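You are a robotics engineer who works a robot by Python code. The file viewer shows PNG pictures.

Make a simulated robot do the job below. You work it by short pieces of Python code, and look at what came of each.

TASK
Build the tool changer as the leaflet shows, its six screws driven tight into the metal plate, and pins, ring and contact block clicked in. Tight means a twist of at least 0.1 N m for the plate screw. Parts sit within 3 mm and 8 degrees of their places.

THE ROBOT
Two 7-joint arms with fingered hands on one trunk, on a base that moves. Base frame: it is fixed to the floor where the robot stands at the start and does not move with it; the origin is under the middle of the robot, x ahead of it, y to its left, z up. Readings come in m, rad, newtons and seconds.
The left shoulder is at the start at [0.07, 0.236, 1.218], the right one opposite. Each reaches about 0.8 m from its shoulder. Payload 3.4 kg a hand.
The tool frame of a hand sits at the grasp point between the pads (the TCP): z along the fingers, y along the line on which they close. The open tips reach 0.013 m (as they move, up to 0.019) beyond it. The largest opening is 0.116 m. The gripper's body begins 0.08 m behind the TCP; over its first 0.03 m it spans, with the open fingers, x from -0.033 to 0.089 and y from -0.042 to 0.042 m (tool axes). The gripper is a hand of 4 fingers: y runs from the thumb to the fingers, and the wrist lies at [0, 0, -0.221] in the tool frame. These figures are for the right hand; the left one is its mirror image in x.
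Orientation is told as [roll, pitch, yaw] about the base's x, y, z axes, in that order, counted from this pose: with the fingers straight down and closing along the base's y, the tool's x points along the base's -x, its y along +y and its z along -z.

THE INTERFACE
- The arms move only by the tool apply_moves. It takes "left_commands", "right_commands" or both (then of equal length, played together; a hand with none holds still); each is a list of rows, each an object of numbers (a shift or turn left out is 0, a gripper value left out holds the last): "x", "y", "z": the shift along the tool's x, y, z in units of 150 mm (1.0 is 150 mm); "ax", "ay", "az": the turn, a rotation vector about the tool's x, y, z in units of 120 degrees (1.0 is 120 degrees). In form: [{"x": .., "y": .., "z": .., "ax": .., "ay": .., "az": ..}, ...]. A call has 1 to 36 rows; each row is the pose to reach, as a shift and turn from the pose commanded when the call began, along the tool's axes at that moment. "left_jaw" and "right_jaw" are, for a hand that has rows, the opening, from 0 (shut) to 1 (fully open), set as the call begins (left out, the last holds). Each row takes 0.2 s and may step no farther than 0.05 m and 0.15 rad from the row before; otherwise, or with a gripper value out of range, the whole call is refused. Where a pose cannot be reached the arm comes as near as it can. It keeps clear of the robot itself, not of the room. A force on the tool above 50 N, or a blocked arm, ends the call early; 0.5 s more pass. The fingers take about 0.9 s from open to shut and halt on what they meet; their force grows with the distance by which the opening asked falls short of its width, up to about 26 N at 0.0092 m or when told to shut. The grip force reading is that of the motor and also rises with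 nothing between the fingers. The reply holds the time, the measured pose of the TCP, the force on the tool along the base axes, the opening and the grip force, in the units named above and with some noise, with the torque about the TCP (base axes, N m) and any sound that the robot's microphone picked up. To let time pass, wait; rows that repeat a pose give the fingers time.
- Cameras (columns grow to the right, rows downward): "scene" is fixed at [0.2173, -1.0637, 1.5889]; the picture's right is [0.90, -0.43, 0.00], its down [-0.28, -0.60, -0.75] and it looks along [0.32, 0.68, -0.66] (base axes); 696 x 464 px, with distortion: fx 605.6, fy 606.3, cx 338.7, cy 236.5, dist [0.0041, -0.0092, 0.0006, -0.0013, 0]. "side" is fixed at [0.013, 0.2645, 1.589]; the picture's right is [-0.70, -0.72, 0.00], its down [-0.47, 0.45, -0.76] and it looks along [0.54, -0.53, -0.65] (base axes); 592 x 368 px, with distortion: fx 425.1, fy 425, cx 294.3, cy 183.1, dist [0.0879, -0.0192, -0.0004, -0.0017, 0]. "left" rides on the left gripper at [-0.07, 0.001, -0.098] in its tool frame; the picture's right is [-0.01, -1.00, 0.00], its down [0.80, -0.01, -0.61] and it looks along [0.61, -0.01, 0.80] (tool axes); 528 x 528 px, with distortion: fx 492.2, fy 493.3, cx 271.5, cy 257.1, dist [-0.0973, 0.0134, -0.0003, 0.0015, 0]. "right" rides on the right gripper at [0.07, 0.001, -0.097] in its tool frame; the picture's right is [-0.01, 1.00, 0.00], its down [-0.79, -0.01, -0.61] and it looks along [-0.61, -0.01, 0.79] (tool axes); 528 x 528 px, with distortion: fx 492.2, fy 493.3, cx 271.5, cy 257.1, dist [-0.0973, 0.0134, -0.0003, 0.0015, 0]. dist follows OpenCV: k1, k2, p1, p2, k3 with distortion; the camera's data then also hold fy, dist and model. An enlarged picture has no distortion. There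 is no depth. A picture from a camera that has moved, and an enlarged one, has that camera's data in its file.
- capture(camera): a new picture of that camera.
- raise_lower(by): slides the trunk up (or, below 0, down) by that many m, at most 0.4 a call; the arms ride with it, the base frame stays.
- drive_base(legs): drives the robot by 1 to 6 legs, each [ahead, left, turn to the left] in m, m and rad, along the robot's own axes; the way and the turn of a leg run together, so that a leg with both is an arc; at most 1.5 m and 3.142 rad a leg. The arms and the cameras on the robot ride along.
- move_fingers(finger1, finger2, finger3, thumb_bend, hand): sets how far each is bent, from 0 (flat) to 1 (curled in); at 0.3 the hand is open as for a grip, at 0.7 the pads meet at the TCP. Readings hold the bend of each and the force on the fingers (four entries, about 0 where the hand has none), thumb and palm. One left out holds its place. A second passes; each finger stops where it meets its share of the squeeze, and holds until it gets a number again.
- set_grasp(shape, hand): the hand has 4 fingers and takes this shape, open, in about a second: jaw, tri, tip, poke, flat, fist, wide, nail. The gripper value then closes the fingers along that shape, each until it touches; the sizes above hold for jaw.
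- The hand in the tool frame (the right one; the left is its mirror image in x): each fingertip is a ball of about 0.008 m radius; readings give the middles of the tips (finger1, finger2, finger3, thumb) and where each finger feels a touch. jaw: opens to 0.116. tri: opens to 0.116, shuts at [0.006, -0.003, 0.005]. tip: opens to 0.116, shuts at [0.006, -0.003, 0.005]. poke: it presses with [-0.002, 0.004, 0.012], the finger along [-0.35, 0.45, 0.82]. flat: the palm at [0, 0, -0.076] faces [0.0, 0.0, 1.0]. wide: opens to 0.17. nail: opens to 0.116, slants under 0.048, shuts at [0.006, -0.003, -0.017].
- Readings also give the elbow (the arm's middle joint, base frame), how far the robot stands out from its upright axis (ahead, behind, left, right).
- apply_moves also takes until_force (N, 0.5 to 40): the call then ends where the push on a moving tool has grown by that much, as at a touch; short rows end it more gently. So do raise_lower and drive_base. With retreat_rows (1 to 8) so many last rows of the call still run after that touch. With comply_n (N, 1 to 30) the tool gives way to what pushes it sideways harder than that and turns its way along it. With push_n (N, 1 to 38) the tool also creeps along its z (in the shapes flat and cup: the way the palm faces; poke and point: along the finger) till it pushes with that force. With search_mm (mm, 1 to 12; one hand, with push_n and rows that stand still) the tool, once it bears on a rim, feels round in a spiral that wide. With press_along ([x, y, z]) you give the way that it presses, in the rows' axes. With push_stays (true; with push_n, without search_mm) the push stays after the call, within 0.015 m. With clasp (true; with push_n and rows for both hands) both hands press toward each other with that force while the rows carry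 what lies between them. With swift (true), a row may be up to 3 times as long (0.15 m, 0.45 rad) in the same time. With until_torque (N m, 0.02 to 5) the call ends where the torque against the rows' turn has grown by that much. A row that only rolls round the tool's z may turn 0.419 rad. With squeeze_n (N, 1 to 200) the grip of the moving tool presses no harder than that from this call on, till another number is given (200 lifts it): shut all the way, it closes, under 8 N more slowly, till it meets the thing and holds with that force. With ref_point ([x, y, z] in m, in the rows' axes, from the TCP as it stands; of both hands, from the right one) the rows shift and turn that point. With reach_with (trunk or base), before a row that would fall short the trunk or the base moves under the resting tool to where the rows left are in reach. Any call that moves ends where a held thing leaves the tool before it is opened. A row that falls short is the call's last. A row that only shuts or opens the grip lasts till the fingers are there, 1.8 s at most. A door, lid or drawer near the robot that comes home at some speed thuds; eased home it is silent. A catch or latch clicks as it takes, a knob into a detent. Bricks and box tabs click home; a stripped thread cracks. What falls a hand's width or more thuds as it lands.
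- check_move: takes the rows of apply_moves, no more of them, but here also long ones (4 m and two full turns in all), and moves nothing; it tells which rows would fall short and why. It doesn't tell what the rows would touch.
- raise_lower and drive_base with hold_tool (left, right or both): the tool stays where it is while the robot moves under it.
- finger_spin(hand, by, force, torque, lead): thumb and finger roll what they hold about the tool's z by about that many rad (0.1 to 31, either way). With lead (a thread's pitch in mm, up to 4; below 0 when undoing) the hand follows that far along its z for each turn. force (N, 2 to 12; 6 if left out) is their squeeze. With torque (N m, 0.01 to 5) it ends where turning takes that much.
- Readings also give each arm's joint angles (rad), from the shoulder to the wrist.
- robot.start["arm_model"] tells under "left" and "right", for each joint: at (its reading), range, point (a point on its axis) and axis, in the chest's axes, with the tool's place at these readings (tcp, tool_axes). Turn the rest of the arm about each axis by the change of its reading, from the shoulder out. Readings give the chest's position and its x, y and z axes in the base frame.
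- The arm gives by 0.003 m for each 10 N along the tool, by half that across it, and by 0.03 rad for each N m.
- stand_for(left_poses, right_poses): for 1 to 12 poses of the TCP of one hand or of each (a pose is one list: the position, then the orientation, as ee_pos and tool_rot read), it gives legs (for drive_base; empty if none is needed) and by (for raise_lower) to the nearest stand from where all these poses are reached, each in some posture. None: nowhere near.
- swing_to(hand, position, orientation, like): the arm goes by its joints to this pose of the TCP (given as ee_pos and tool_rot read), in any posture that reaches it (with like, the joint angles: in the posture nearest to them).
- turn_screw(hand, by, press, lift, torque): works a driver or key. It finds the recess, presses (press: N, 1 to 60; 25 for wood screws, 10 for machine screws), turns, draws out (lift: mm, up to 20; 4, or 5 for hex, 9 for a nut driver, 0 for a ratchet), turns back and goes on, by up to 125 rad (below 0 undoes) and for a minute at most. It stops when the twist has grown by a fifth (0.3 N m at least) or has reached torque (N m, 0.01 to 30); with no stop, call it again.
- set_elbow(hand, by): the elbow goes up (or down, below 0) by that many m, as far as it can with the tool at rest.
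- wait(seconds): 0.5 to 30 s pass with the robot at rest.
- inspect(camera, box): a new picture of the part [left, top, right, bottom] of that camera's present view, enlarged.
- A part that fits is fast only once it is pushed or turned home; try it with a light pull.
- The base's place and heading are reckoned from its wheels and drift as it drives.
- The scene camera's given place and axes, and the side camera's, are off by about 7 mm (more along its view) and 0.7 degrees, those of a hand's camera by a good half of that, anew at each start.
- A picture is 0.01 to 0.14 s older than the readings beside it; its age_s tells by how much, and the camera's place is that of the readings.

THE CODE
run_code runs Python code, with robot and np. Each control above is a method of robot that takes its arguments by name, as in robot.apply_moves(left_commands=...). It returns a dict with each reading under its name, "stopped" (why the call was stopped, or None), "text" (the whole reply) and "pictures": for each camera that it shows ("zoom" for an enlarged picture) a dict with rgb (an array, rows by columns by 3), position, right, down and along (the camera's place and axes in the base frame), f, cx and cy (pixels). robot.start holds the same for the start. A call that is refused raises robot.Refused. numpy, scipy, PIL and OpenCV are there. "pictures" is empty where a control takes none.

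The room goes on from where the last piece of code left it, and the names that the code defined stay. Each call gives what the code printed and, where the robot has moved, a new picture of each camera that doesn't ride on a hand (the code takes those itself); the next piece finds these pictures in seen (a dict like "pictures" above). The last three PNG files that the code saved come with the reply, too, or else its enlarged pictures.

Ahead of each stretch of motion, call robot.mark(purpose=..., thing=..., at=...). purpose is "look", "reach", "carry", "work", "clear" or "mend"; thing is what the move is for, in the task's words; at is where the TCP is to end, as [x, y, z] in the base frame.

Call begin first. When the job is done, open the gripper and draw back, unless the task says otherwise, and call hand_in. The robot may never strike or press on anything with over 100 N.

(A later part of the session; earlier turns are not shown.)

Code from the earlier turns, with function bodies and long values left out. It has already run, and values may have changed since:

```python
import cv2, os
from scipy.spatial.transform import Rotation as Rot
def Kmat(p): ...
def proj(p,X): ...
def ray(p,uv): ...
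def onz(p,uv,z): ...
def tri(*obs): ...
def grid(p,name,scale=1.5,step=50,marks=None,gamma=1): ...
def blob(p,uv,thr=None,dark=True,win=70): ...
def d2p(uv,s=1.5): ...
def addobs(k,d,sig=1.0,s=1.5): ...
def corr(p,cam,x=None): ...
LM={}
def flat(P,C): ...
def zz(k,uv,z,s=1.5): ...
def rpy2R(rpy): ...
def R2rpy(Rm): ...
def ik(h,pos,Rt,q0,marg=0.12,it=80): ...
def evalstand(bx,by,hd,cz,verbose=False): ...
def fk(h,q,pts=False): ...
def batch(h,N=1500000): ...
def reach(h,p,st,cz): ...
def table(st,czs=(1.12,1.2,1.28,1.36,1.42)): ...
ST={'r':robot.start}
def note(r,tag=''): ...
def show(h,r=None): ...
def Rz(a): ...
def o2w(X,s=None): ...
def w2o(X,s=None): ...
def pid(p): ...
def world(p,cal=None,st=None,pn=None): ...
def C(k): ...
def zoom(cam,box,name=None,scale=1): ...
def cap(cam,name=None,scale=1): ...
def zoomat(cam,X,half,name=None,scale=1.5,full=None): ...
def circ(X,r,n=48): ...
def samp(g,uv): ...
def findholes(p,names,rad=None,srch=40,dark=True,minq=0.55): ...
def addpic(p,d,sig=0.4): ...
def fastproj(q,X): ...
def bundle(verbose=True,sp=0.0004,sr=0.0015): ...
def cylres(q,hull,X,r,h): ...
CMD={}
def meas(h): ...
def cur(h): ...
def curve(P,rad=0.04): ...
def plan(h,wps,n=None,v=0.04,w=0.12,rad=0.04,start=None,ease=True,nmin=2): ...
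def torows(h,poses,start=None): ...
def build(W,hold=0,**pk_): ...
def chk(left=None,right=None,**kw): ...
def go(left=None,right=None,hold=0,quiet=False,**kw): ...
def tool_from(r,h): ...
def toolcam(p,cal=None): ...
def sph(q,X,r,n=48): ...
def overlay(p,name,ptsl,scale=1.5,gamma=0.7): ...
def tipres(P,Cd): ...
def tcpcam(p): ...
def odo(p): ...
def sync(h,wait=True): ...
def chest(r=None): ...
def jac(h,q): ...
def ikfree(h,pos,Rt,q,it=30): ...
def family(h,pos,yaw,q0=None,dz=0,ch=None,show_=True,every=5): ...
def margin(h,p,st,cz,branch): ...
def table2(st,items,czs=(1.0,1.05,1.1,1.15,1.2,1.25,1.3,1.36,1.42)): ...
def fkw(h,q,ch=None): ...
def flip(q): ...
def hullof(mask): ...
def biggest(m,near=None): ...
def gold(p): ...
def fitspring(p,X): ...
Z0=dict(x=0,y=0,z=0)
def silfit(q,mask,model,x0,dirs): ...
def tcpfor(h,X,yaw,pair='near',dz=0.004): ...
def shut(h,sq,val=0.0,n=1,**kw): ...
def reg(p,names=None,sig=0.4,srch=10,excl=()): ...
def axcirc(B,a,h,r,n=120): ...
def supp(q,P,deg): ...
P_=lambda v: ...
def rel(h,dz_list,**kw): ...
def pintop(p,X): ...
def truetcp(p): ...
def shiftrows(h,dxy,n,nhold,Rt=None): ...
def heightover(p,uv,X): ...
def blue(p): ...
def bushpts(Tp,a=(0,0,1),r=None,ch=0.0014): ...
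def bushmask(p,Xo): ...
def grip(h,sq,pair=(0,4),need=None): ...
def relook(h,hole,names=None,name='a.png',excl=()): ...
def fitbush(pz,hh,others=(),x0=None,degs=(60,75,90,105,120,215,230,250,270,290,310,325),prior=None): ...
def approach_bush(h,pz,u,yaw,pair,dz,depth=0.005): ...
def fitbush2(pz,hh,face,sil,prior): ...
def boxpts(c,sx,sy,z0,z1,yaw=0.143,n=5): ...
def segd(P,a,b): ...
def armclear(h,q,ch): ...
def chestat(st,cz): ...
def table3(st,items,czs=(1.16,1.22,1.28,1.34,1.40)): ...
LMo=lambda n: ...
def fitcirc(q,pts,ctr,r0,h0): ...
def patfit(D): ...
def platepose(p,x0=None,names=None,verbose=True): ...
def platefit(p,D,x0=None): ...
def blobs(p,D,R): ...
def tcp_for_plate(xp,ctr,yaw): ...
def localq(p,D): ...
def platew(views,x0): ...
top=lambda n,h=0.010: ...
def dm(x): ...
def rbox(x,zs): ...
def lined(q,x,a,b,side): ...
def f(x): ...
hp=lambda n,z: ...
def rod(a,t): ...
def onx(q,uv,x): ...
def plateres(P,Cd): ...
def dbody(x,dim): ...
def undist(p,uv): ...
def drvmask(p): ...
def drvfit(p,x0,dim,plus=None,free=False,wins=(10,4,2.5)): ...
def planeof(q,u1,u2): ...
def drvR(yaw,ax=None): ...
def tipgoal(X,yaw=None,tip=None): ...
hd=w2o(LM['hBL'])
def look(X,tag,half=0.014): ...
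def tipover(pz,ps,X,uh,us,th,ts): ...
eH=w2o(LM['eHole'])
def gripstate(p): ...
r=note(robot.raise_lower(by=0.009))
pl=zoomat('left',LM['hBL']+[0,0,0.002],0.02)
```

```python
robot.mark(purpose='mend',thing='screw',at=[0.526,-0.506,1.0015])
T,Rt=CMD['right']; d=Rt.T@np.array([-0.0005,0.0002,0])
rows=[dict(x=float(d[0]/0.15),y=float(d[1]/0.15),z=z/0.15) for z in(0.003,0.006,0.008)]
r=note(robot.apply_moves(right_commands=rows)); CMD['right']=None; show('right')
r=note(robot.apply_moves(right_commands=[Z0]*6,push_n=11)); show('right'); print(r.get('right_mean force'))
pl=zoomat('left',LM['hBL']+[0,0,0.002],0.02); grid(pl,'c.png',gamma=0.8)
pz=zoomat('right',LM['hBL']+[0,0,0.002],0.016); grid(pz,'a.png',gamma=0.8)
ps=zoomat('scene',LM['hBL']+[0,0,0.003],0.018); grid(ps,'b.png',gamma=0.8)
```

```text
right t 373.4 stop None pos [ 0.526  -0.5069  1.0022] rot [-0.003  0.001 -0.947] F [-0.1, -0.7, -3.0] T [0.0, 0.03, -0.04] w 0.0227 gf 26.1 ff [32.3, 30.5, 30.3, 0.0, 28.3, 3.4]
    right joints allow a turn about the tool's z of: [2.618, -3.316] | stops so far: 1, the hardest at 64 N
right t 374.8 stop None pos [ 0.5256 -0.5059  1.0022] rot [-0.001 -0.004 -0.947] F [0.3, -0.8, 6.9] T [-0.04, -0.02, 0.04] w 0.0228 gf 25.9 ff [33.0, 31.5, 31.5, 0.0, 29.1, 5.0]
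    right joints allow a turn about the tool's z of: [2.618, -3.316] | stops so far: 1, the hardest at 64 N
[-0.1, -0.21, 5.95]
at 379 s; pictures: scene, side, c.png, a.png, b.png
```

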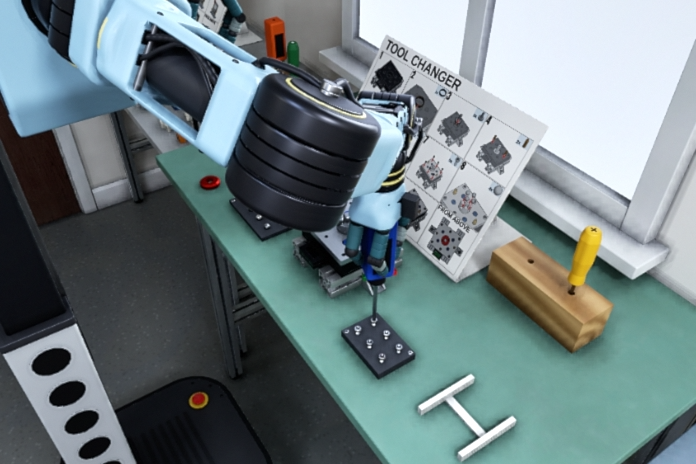

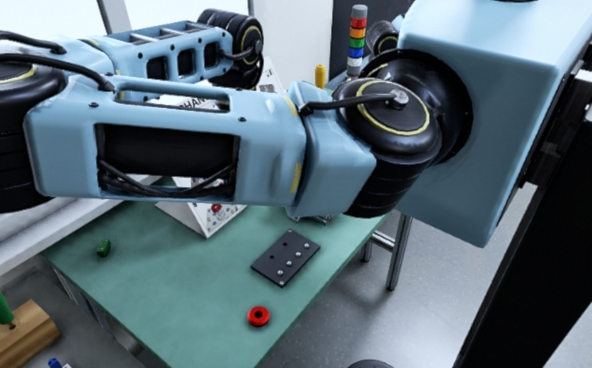

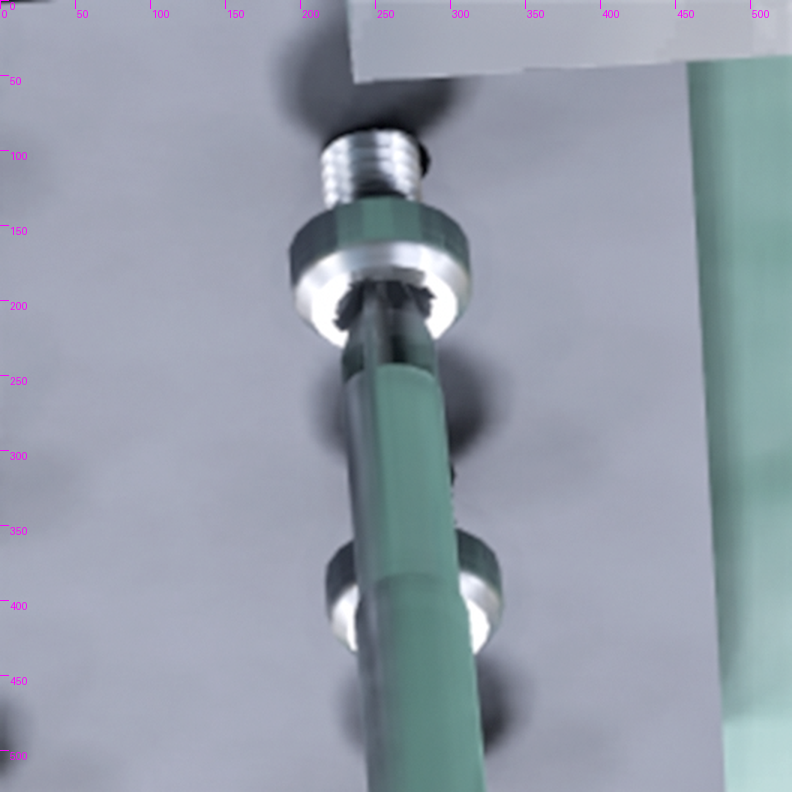

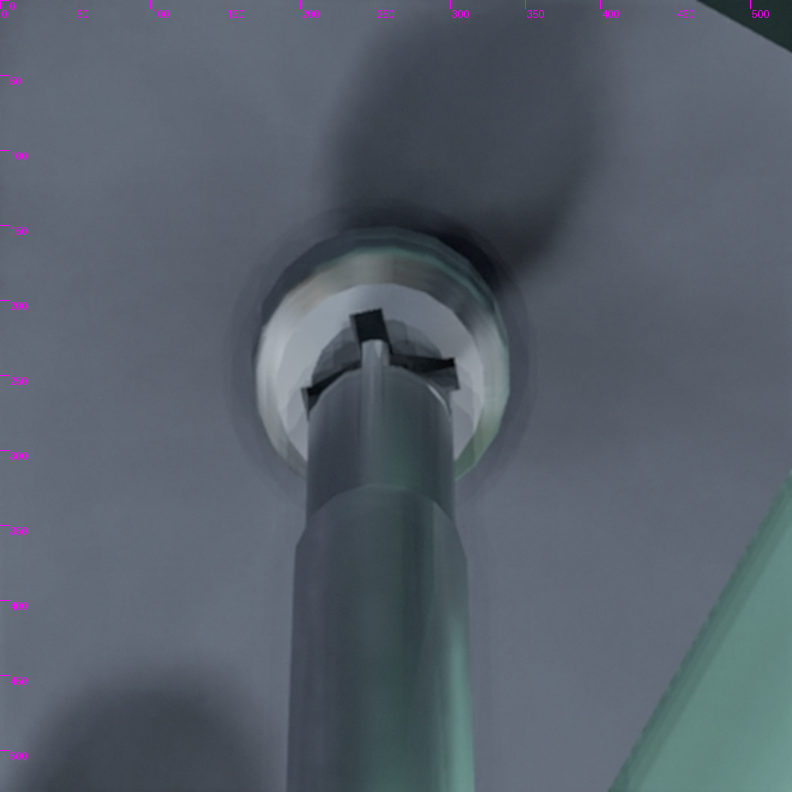

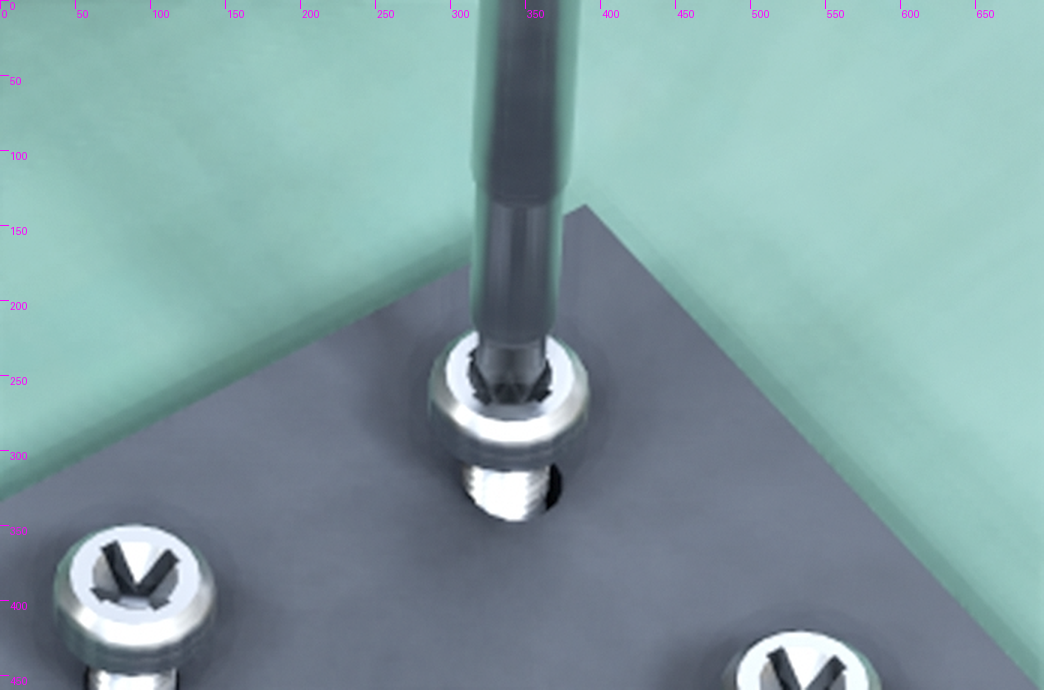

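```python
r=note(robot.raise_lower(by=0.013)); CMD['right']=None; CMD['left']=None; show('right')
p,pz,ps=look(hd+[0,0,0.003],'s1k',0.016); print(ST['r']['right_mean force'])
pl=zoomat('left',LM['hBL']+[0,0,0.002],0.02); grid(pl,'c.png',gamma=0.8)
```

```text
right t 383.6 stop None pos [ 0.5261 -0.5066  1.0106] rot [-0.005  0.003 -0.948] F [-0.8, 0.2, -3.2] T [0.01, -0.03, -0.02] w 0.0228 gf 25.8 ff [33.0, 31.4, 31.2, 0.0, 29.5, 3.4]
    stops so far: 1, the hardest at 64 N
right TCPcam [ 0.5258 -0.5063  1.0109] [-0.0038 -0.0015 -0.9467] reading [ 0.5263 -0.5067  1.0108] F [-0.6, 0.6, -3.2]
grip [ 17.3  17.7 -17.8 -14.3] [32.8, 31.4, 31.1, 0.1, 29.4, 3.5]
[0.41, 0.42, -2.95]
at 384 s; pictures: scene, side, a.png, b.png, c.png
```

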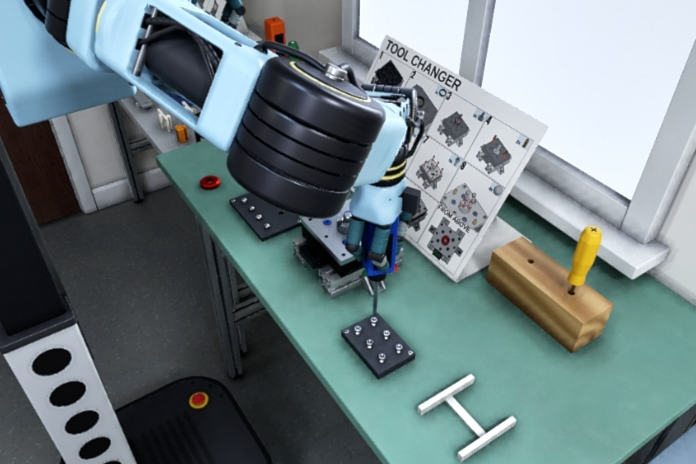

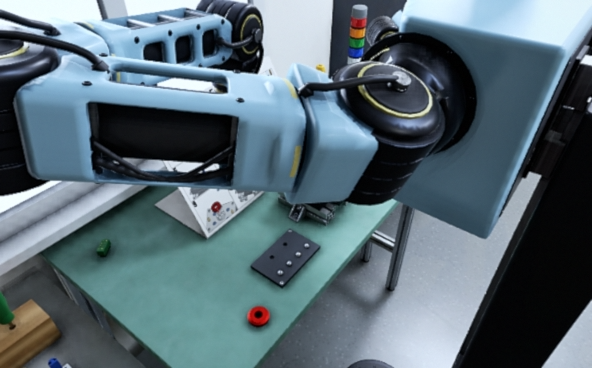

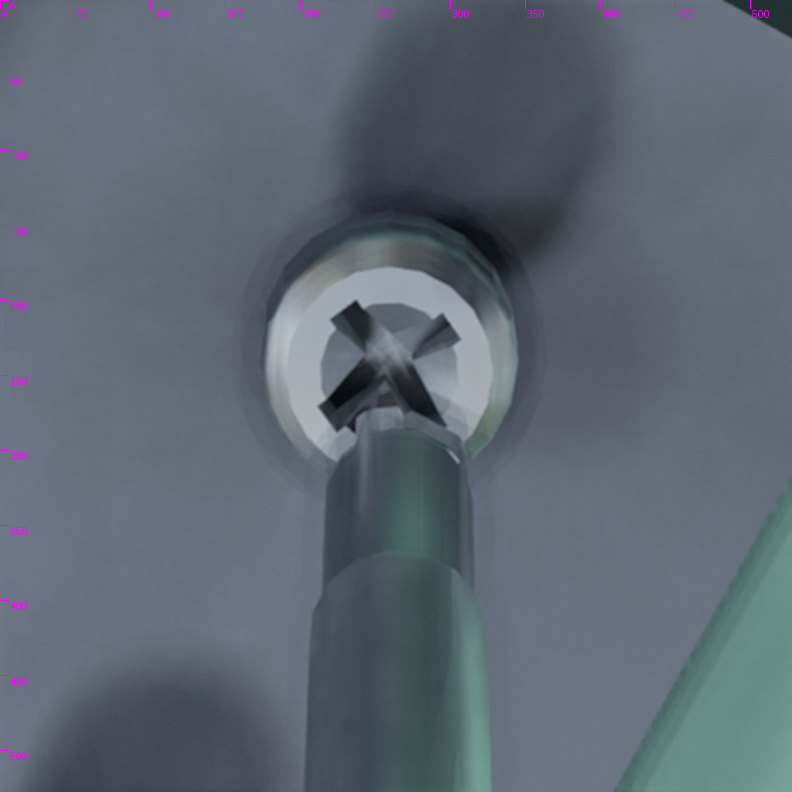

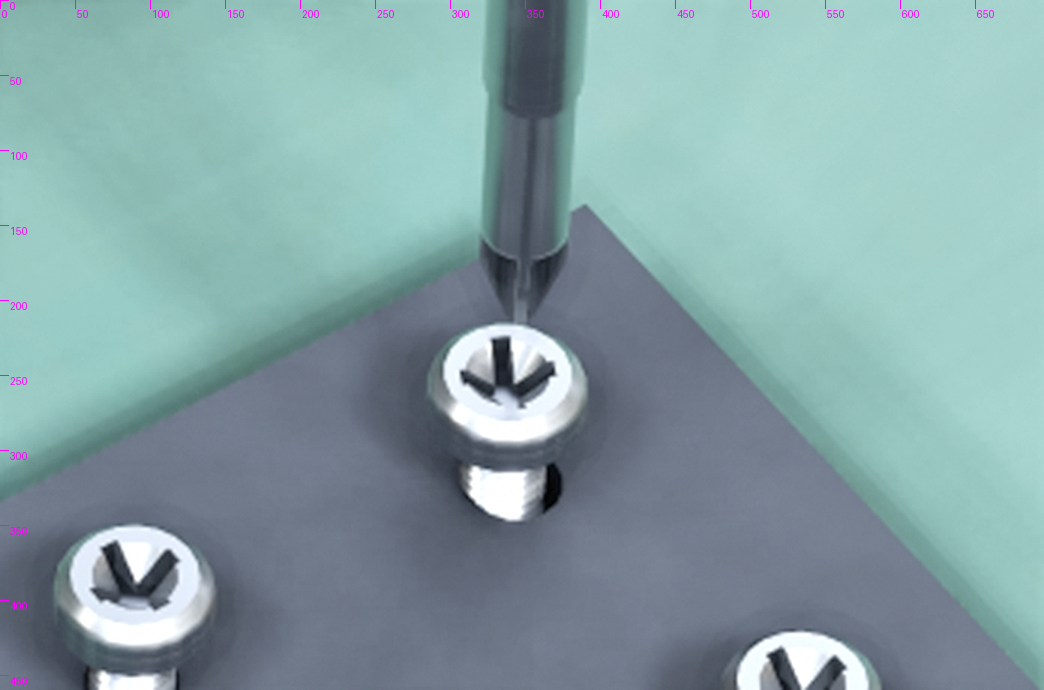

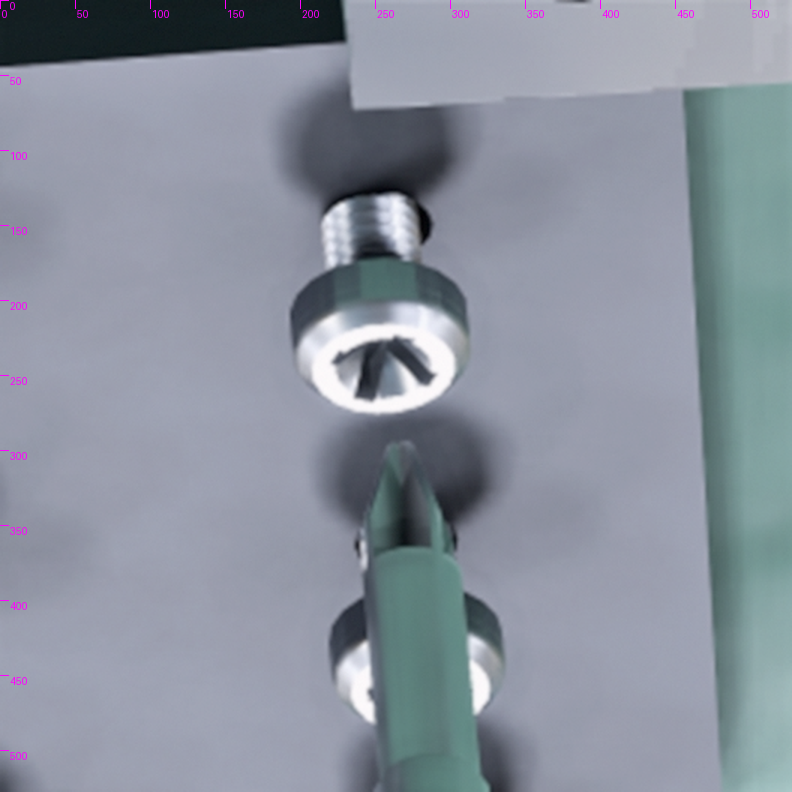

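```python
YD=0.143-np.pi-np.pi/4+2*np.pi; print(YD)
TIP=np.array([-0.0002,0.0019,0.1415])
T,Rt=CMD['right']
G,rp=tipgoal(eH+[0,0,0.008],YD)
W=[(T+[0.008,0,0.05],None),(G+[-0.09,0,0.016],rp),(G+[0,0,0.016],None),(G,None)]
c=chk(right=W,rad=0.025,v=0.04)
c=chk(right=W+[(G-[0,0,0.075],None)],rad=0.025,v=0.04)
_=family('right',G-[0,0,0.075],YD,every=8)
print(ST['r']['chest position'],Rot.from_matrix(Rt.T@rpy2R(rp)).as_rotvec())
```

```text
2.4991944901923446
30 rows: every row is in reach
right fingertips at the last pose, as now bent (base frame): [[0.803, -0.562, 1.055], [0.772, -0.54, 1.055], [0.794, -0.511, 1.055], [0.823, -0.537, 1.056]]
32 rows: right hand would fall short: row 32 (row 32: the arm is stretched; short by 0.012 m and 0.0 rad; the last pose is in reach with the trunk moved by -0.05 m; with reach_with the robot looks for a place from which the rows are in reach)
right fingertips at the last pose, as now bent (base frame): [[0.803, -0.562, 0.98], [0.772, -0.54, 0.98], [0.794, -0.512, 0.98], [0.823, -0.537, 0.981]]
no ik 0.007209496326902876
[0.1473, -0.2295, 1.3895] [0.0082 0.0162 2.8373]
at 384 s; pictures: scene, side
```

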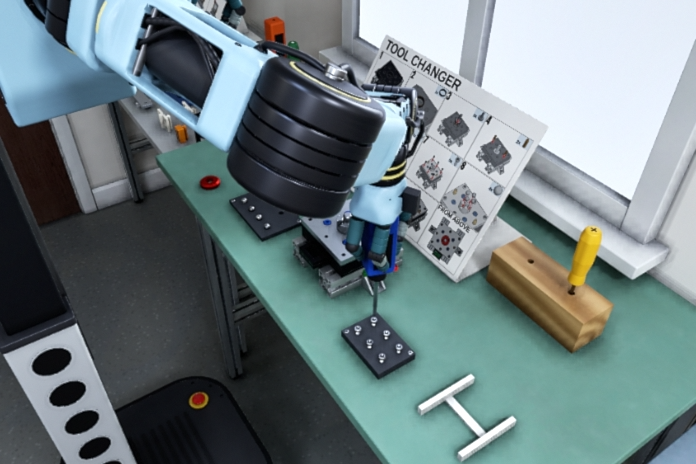

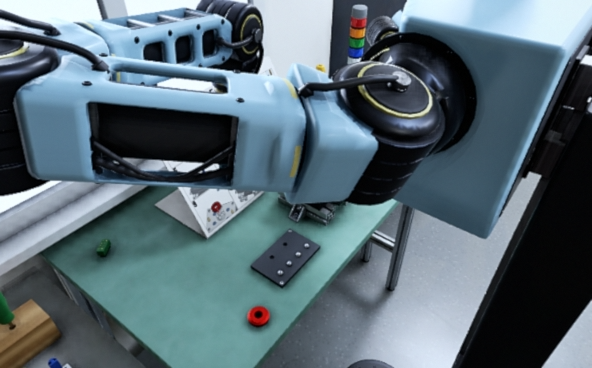

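```python
YD2=-3.0
T,Rt=CMD['right']
G,rp=tipgoal(eH+[0,0,0.008],YD2)
W=[(T+[0.008,0,0.05],None),(G+[-0.09,0,0.016],rp),(G+[0,0,0.016],None),(G,None)]
c=chk(right=W,rad=0.025,v=0.04,w=0.145); assert 'every row' in c['text']
robot.mark(purpose='mend',thing='electric screwdriver',at=[float(v) for v in G-[0,0,0.073]])
r=go(right=W,rad=0.025,v=0.04,w=0.145); Tc=CMD['right']
p,pz,ps=look(eH+[0,0,0.005],'e4',0.016)
```

```text
21 rows: every row is in reach
right fingertips at the last pose, as now bent (base frame): [[0.819, -0.551, 1.055], [0.782, -0.557, 1.055], [0.777, -0.521, 1.055], [0.816, -0.519, 1.056]]
right t 390.0 stop None pos [ 0.7966 -0.5371  1.0585] rot [-0.005 -0.005 -3.001] F [-0.3, 0.3, -3.0] T [-0.01, -0.03, 0.06] w 0.0224 gf 25.8 ff [31.9, 31.7, 30.6, 0.0, 29.8, 2.6]
    right joints allow a turn about the tool's z of: [1.396, -4.538] | stops so far: 1, the hardest at 64 N
    err mm [-2.  -0.  -1.1] mrad [-3.2  0.9 -1. ] q [1.33, 0.66, -1.459, 0.688, 1.484, -1.403, 1.604] elb [0.4937, -0.5598, 1.3381] chest z 1.3903
right TCPcam [ 0.7977 -0.5364  1.0604] [-0.0068 -0.0098 -2.999 ] reading [ 0.7966 -0.5369  1.0583] F [0.0, 0.0, -4.4]
grip [ 17.3  17.7 -17.8 -14.3] [31.9, 31.6, 30.8, 0.0, 29.8, 2.5]
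at 390 s; pictures: scene, side, a.png, b.png
```

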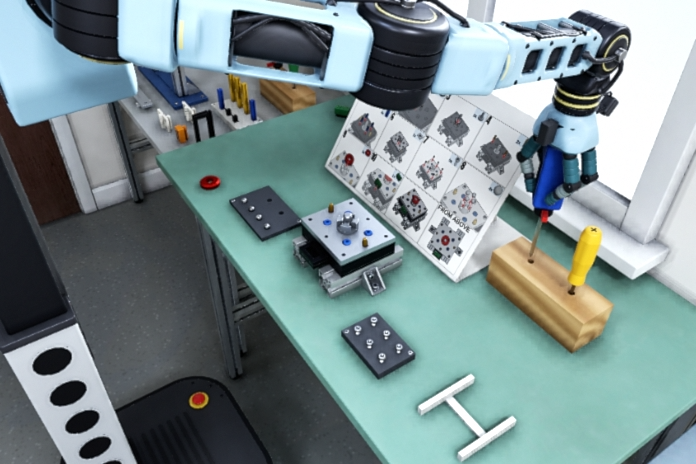

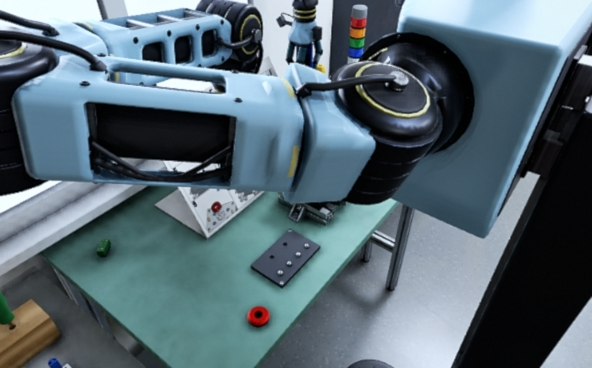

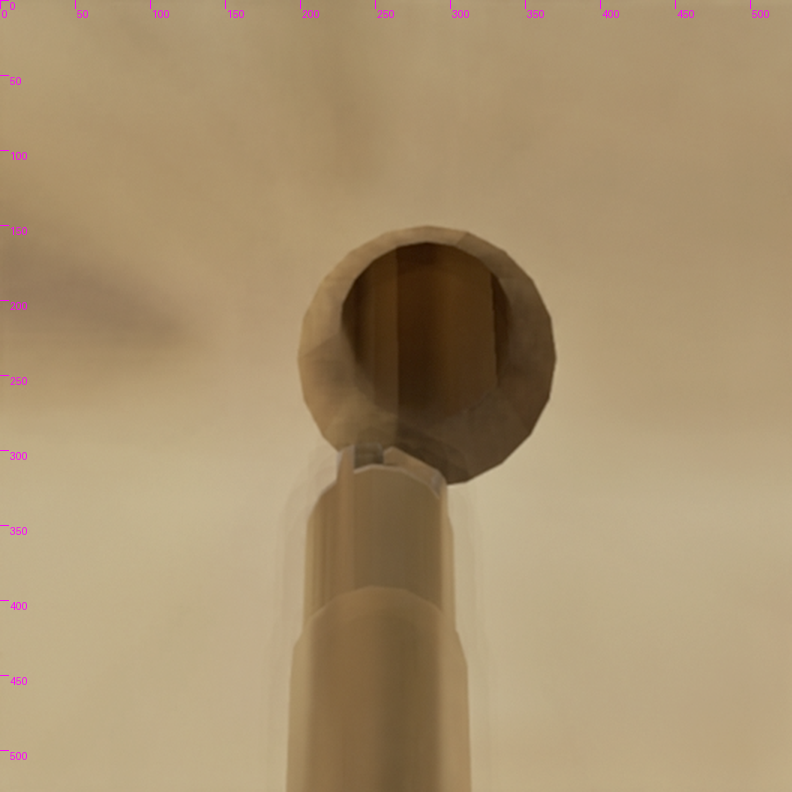

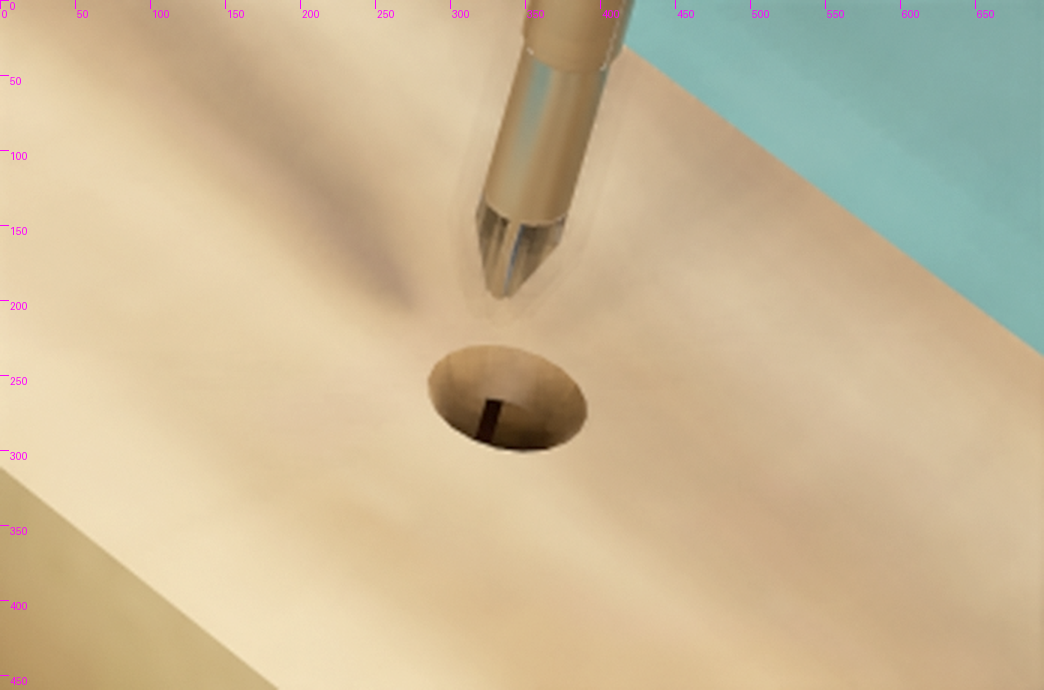

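```python
dv,it=tipover(pz,ps,eH,(427,356),(508,398),(381,452),(502,297))
T,Rt=CMD['right']
r=go(right=[(T+[-dv[0],-dv[1],-0.006],None)],v=0.004,until_force=4)
r=note(robot.raise_lower(by=-(dv[2]-0.006+0.068),until_force=4)); CMD['right']=None; CMD['left']=None; show('right'); print(r['chest position'])
p=sync('right'); show('right')
pe=zoomat('scene',LM['eTop']-[0,0,0.08],0.09); grid(pe,'b.png',gamma=0.7)
```

```text
tip-target mm [-1.38  1.8   8.8 ] [0.01, 0.01] cam shifts [-1.3  0.2] [-0.1 -0. ] tip in tool [  0.5   1.8 141.6]
right t 391.9 stop None pos [ 0.8004 -0.5362  1.0538] rot [-0.005 -0.007 -3.001] F [-0.1, 0.9, -3.2] T [-0.01, 0.01, -0.02] w 0.0224 gf 26.0 ff [31.8, 31.6, 30.7, 0.1, 29.7, 2.5]
    right joints allow a turn about the tool's z of: [1.396, -4.538] | stops so far: 1, the hardest at 64 N
    err mm [ 1.3  2.  -0.6] mrad [-1.4 -3.1 -2. ] q [1.323, 0.625, -1.456, 0.618, 1.485, -1.393, 1.569] elb [0.4994, -0.5534, 1.3369] chest z 1.3903
right t 396.8 stop the force on the tool changed by as much as was asked; the commanded pose is now the measured one pos [ 0.7996 -0.5378  0.9857] rot [-0.005 -0.008 -3.001] F [-1.0, 0.1, -2.4] T [-0.03, 0.05, 0.0] w 0.0224 gf 25.7 ff [31.4, 32.2, 31.6, 0.0, 29.8, 2.5]
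    stops so far: 1, the hardest at 64 N | stopped: the force on the tool changed by as much as was asked; the commanded pose is now the measured one
[0.1482, -0.2286, 1.3231]
right TCPcam [ 0.7996 -0.5379  0.9877] [-0.0076 -0.0103 -2.9992] reading [ 0.7996 -0.5379  0.9857] F [-0.1, 0.2, -2.2]
right t 397.3 stop None pos [ 0.7996 -0.5379  0.9857] rot [-0.005 -0.008 -3.001] F [-0.1, 0.2, -2.2] T [-0.02, 0.1, 0.03] w 0.0224 gf 25.7 ff [31.7, 32.2, 31.5, 0.1, 29.7, 2.4]
    stops so far: 1, the hardest at 64 N
at 397 s; pictures: scene, side, b.png
```

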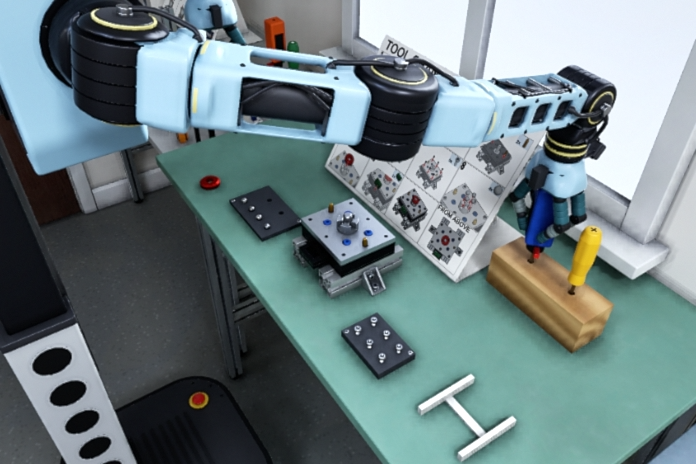

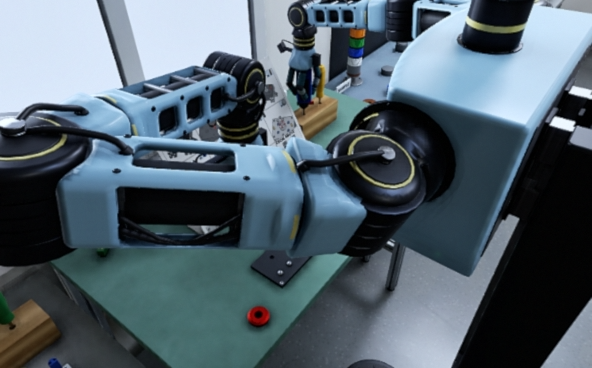

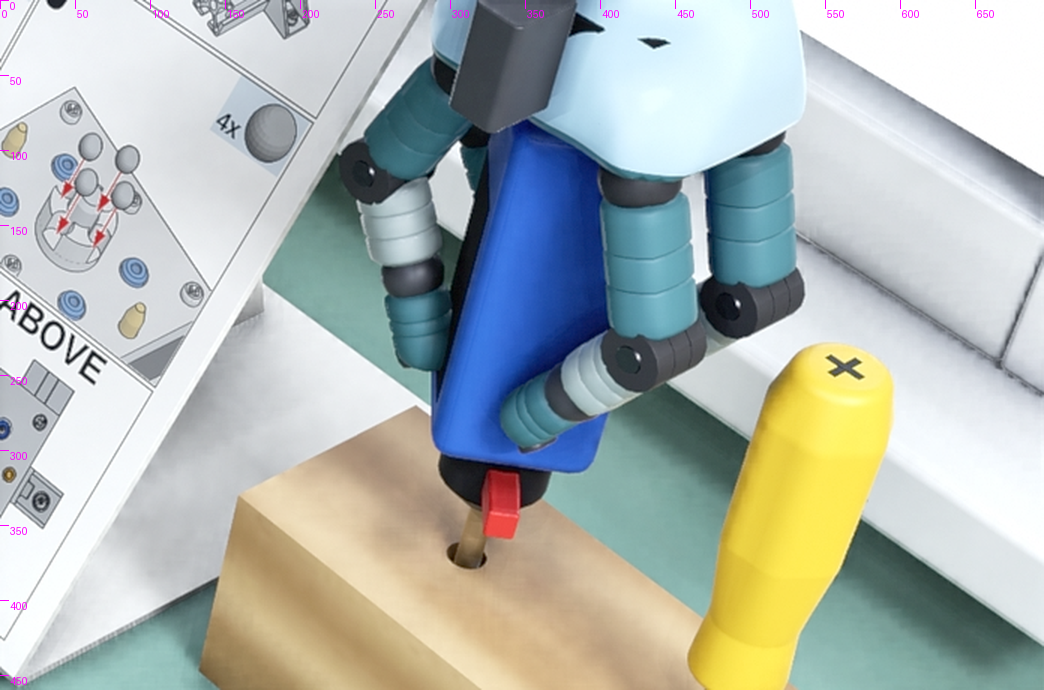

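```python
T,Rt=CMD['right']; DRV_HOME=(T.copy(),Rt.copy(),np.array(ST['r']['right_ee_pos']))
YF=-2.5
def head(n): return w2o(LM[n])
def hovergoal(n,pair,up): 
    X=head(n); return tcpfor('right',[X[0],X[1],0.8682+up],YF,pair,0.0)
robot.mark(purpose='clear',thing='electric screwdriver',at=[float(v) for v in T+[-0.02,0,0.11]])
PS=[(T,Rt)]*2+plan('right',[(T+[0,0,0.108],None),(T+[-0.07,0,0.112],None)],v=0.03,rad=0.008)
print(np.round([P_i-T for P_i,_ in PS],3))
r=note(robot.apply_moves(right_commands=torows('right',PS),right_jaw=0.42)); CMD['right']=PS[-1]; show('right')
G=hovergoal('hBL','far',0.004)
W=[(G+[0,0,0.05],[0,0,YF]),(G,None)]
c=chk(right=W,rad=0.03); assert 'every row' in c['text']
robot.mark(purpose='reach',thing='screw',at=[float(v) for v in G-[0,0,0.004]])
r=go(right=W,rad=0.03,right_jaw=0.165); Tc=CMD['right']
def ringscore(p,X,rings,span=0.003,step=0.00025,sm=1.2,q=None):
    q=q or odo(p); g=cv2.GaussianBlur(np.sqrt(p['rgb'].astype(np.float32).mean(2)+2),(0,0),sm); gx=cv2.Sobel(g,cv2.CV_32F,1,0); gy=cv2.Sobel(g,cv2.CV_32F,0,1)
    c=proj(q,X)[0]; J=np.c_[proj(q,X+np.array([1e-3,0,0]))[0]-c,proj(q,X+np.array([0,1e-3,0]))[0]-c]*1000
    A=[];N=[]
    for rr,dz in rings:
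        a=proj(q,circ(X+np.array([0,0,dz]),rr,72)); t=np.roll(a,-1,0)-np.roll(a,1,0); n=np.c_[t[:,1],-t[:,0]]; A.append(a); N.append(n/np.linalg.norm(n,axis=1)[:,None])
    A=np.concatenate(A);N=np.concatenate(N); best=np.zeros(2)
    for sp,stp in((span,step/2),(step/2,step/10)):
        S=[(np.sqrt(np.abs(samp(gx,A+J@d)*N[:,0]+samp(gy,A+J@d)*N[:,1])).mean(),tuple(d)) for d in [best+np.array([i,j]) for i in np.arange(-sp,sp+1e-9,stp) for j in np.arange(-sp,sp+1e-9,stp)]]
        best=np.array(max(S)[1])
    return X+np.r_[best,0],A+J@best
HR=[(0.00405,0),(0.0027,0)]
def seehead(n,pair,name='a.png'):
    p=sync('right'); X=head(n); pz=zoomat('right',LM[n],0.017,full=p); Y,pts=ringscore(pz,X,HR,0.0035)
    T,Rt=CMD['right']; it=Rt.T@(Y-T); overlay(pz,name,[pts],gamma=0.8); print('head in tool',np.round(it*1000,2),'map diff',np.round((Y-X)*1000,1)); return p,pz,it
p,pz,it=seehead('hBL','far'); grid(p,'c.png')
ps=zoomat('scene',LM['hBL'],0.03); grid(ps,'b.png',gamma=0.8)
```

```text
[[ 0.     0.     0.   ]
 [ 0.     0.     0.   ]
 [ 0.     0.     0.01 ]
 [ 0.     0.     0.031]
 [ 0.     0.     0.059]
 [ 0.     0.     0.088]
 [-0.011  0.     0.109]
 [-0.039  0.     0.11 ]
 [-0.06   0.     0.111]
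 [-0.07   0.     0.112]]
right t 401.4 stop None pos [ 0.7291 -0.5362  1.0978] rot [-0.005 -0.007 -3.001] F [-0.1, -0.1, 0.4] T [0.04, 0.0, -0.02] w 0.0486 gf 0.0 ff [0.0, 0.1, 0.0, 0.0, 0.0, 0.1]
    right joints allow a turn about the tool's z of: [1.047, -4.887] | stops so far: 1, the hardest at 64 N
10 rows: every row is in reach
right fingertips at the last pose, as now bent (base frame): [[0.577, -0.508, 0.865], [0.547, -0.531, 0.864], [0.508, -0.479, 0.864], [0.538, -0.456, 0.864]]
right t 403.8 stop None pos [ 0.5424 -0.4941  0.8691] rot [ 0.002  0.003 -2.499] F [-0.5, 1.1, -1.1] T [0.0, -0.04, -0.01] w 0.019 gf 0.0 ff [0.1, 0.0, 0.0, 0.0, 0.1, 0.1]
    right joints allow a turn about the tool's z of: [1.047, -4.887] | stops so far: 1, the hardest at 64 N
    err mm [ 0.1  0.1 -3.1] mrad [ 0.2 -3.6  1. ] q [1.031, 1.258, -1.747, 1.934, 1.11, -1.004, 1.906] elb [0.3764, -0.6865, 1.2621] chest z 1.3258
right TCPcam [ 0.5431 -0.4925  0.8697] [ 0.0018  0.003  -2.4982] reading [ 0.5427 -0.4939  0.8691] F [-0.2, 0.2, -0.4]
head in tool [-21.18  -0.06   5.13] map diff [-0.9  0.4  0. ]
at 404 s; pictures: scene, side, a.png, c.png, b.png
```

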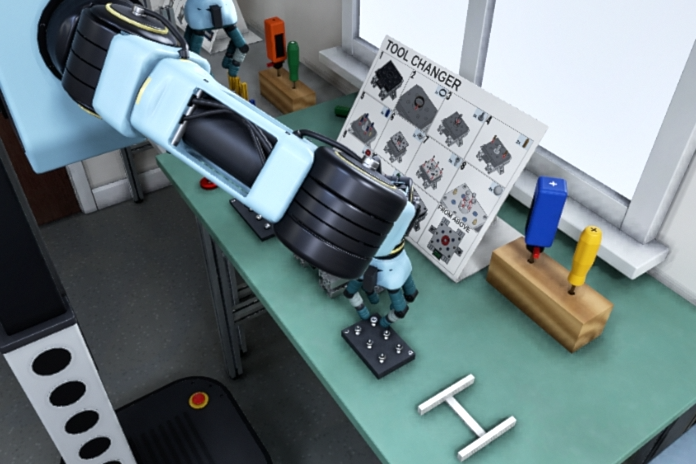

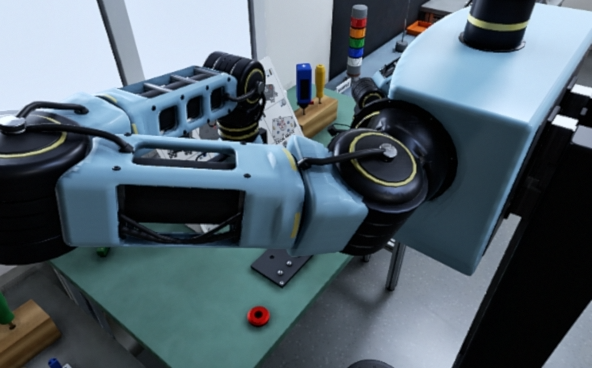

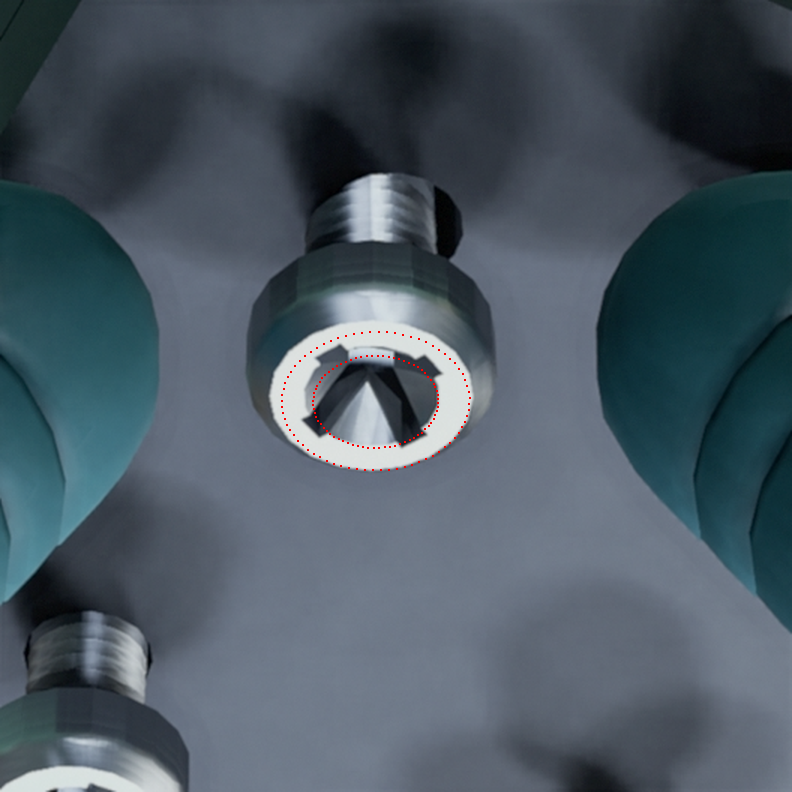

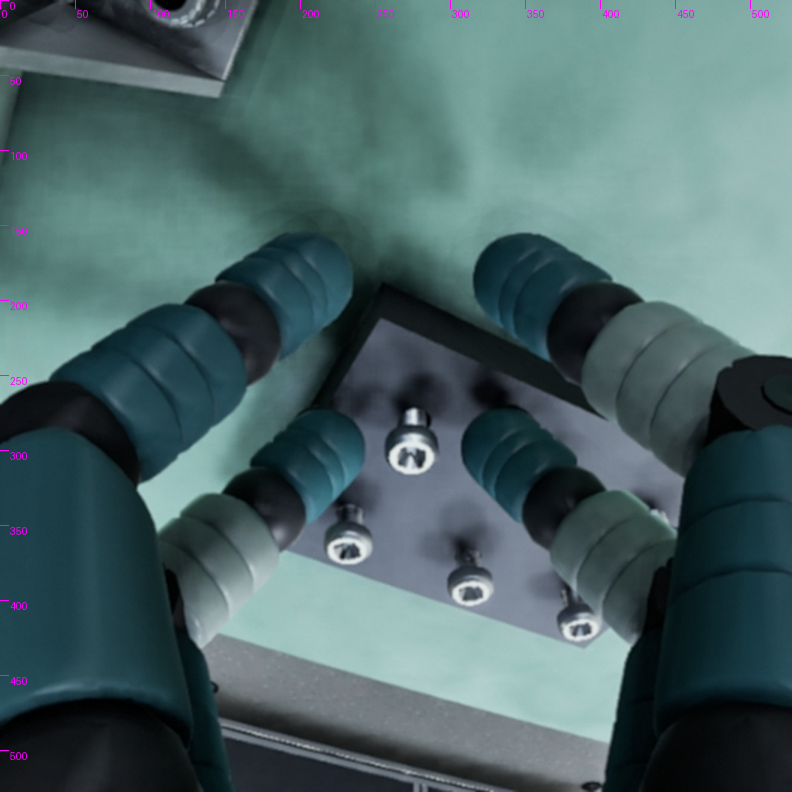

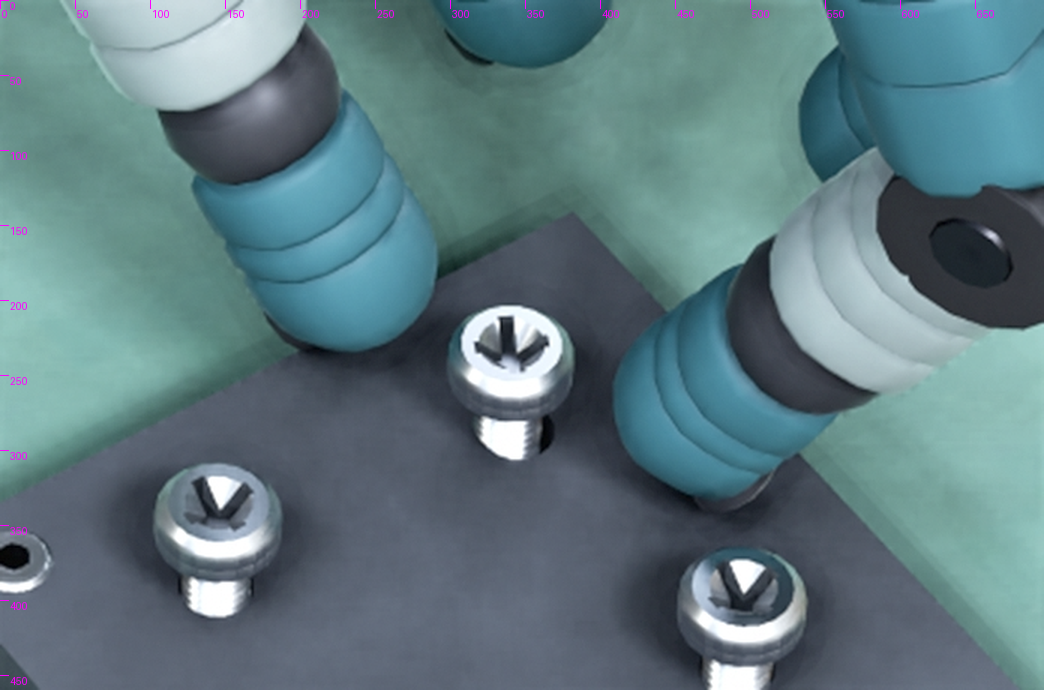

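```python
HR=[(0.0043,0),(0.00285,0)]
Y,pts=ringscore(pz,head('hBL'),HR,0.0035); T,Rt=CMD['right']; it=Rt.T@(Y-T); print(it*1000)
d=Rt@np.array([it[0]+0.019+0.0003,it[1],0])
r=go(right=[(T+d,None),(T+d-[0,0,0.004],None)],v=0.0012,rad=0.0003,ease=False,until_force=2)
p,pz,it=seehead('hBL','far'); print(ST['r']['right_fingertips'],ST['r']['right_finger forces'],ST['r']['right_mean force'])
ps=zoomat('scene',LM['hBL'],0.02); grid(ps,'b.png',gamma=0.8)
```

```text
[-20.8     -0.2734   5.1277]
right t 405.9 stop stopped in row 5 (right hand): the force on the tool changed by as much as was asked; the commanded pose now lies on the row's line, as far along as the tool got pos [ 0.5418 -0.4939  0.8687] rot [ 0.002  0.003 -2.499] F [-0.2, 0.4, 0.2] T [0.0, 0.0, -0.02] w 0.019 gf 0.0 ff [0.1, 0.0, 0.0, 0.0, 0.1, 0.1]
    right joints allow a turn about the tool's z of: [1.047, -4.887] | stops so far: 1, the hardest at 64 N | stopped in row 5 (right hand): the force on the tool changed by as much as was asked; the commanded pose now lies on the row's line, as far along as the tool got
    err mm [ 0.  -0.8  3. ] mrad [-0.2 -0.1 -0.8] q [1.026, 1.26, -1.747, 1.934, 1.105, -1.0, 1.908] elb [0.3764, -0.6841, 1.264] chest z 1.3257
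right TCPcam [ 0.5408 -0.4932  0.8684] [-0.0003  0.0016 -2.5008] reading [ 0.5418 -0.4939  0.8688] F [0.9, -0.5, -0.1]
head in tool [-19.01  -0.18   3.87] map diff [-1.6  1.1  0. ]
[[0.0189, 0.0182, 0.0052], [-0.0187, 0.0182, 0.005], [-0.0185, -0.0168, 0.0042], [0.019, -0.0176, 0.0056]] [0.0, 0.0, 0.1, 0.0, 0.0, 0.0] [0.3, 0.24, -0.05]
at 406 s; pictures: scene, side, a.png, b.png
```

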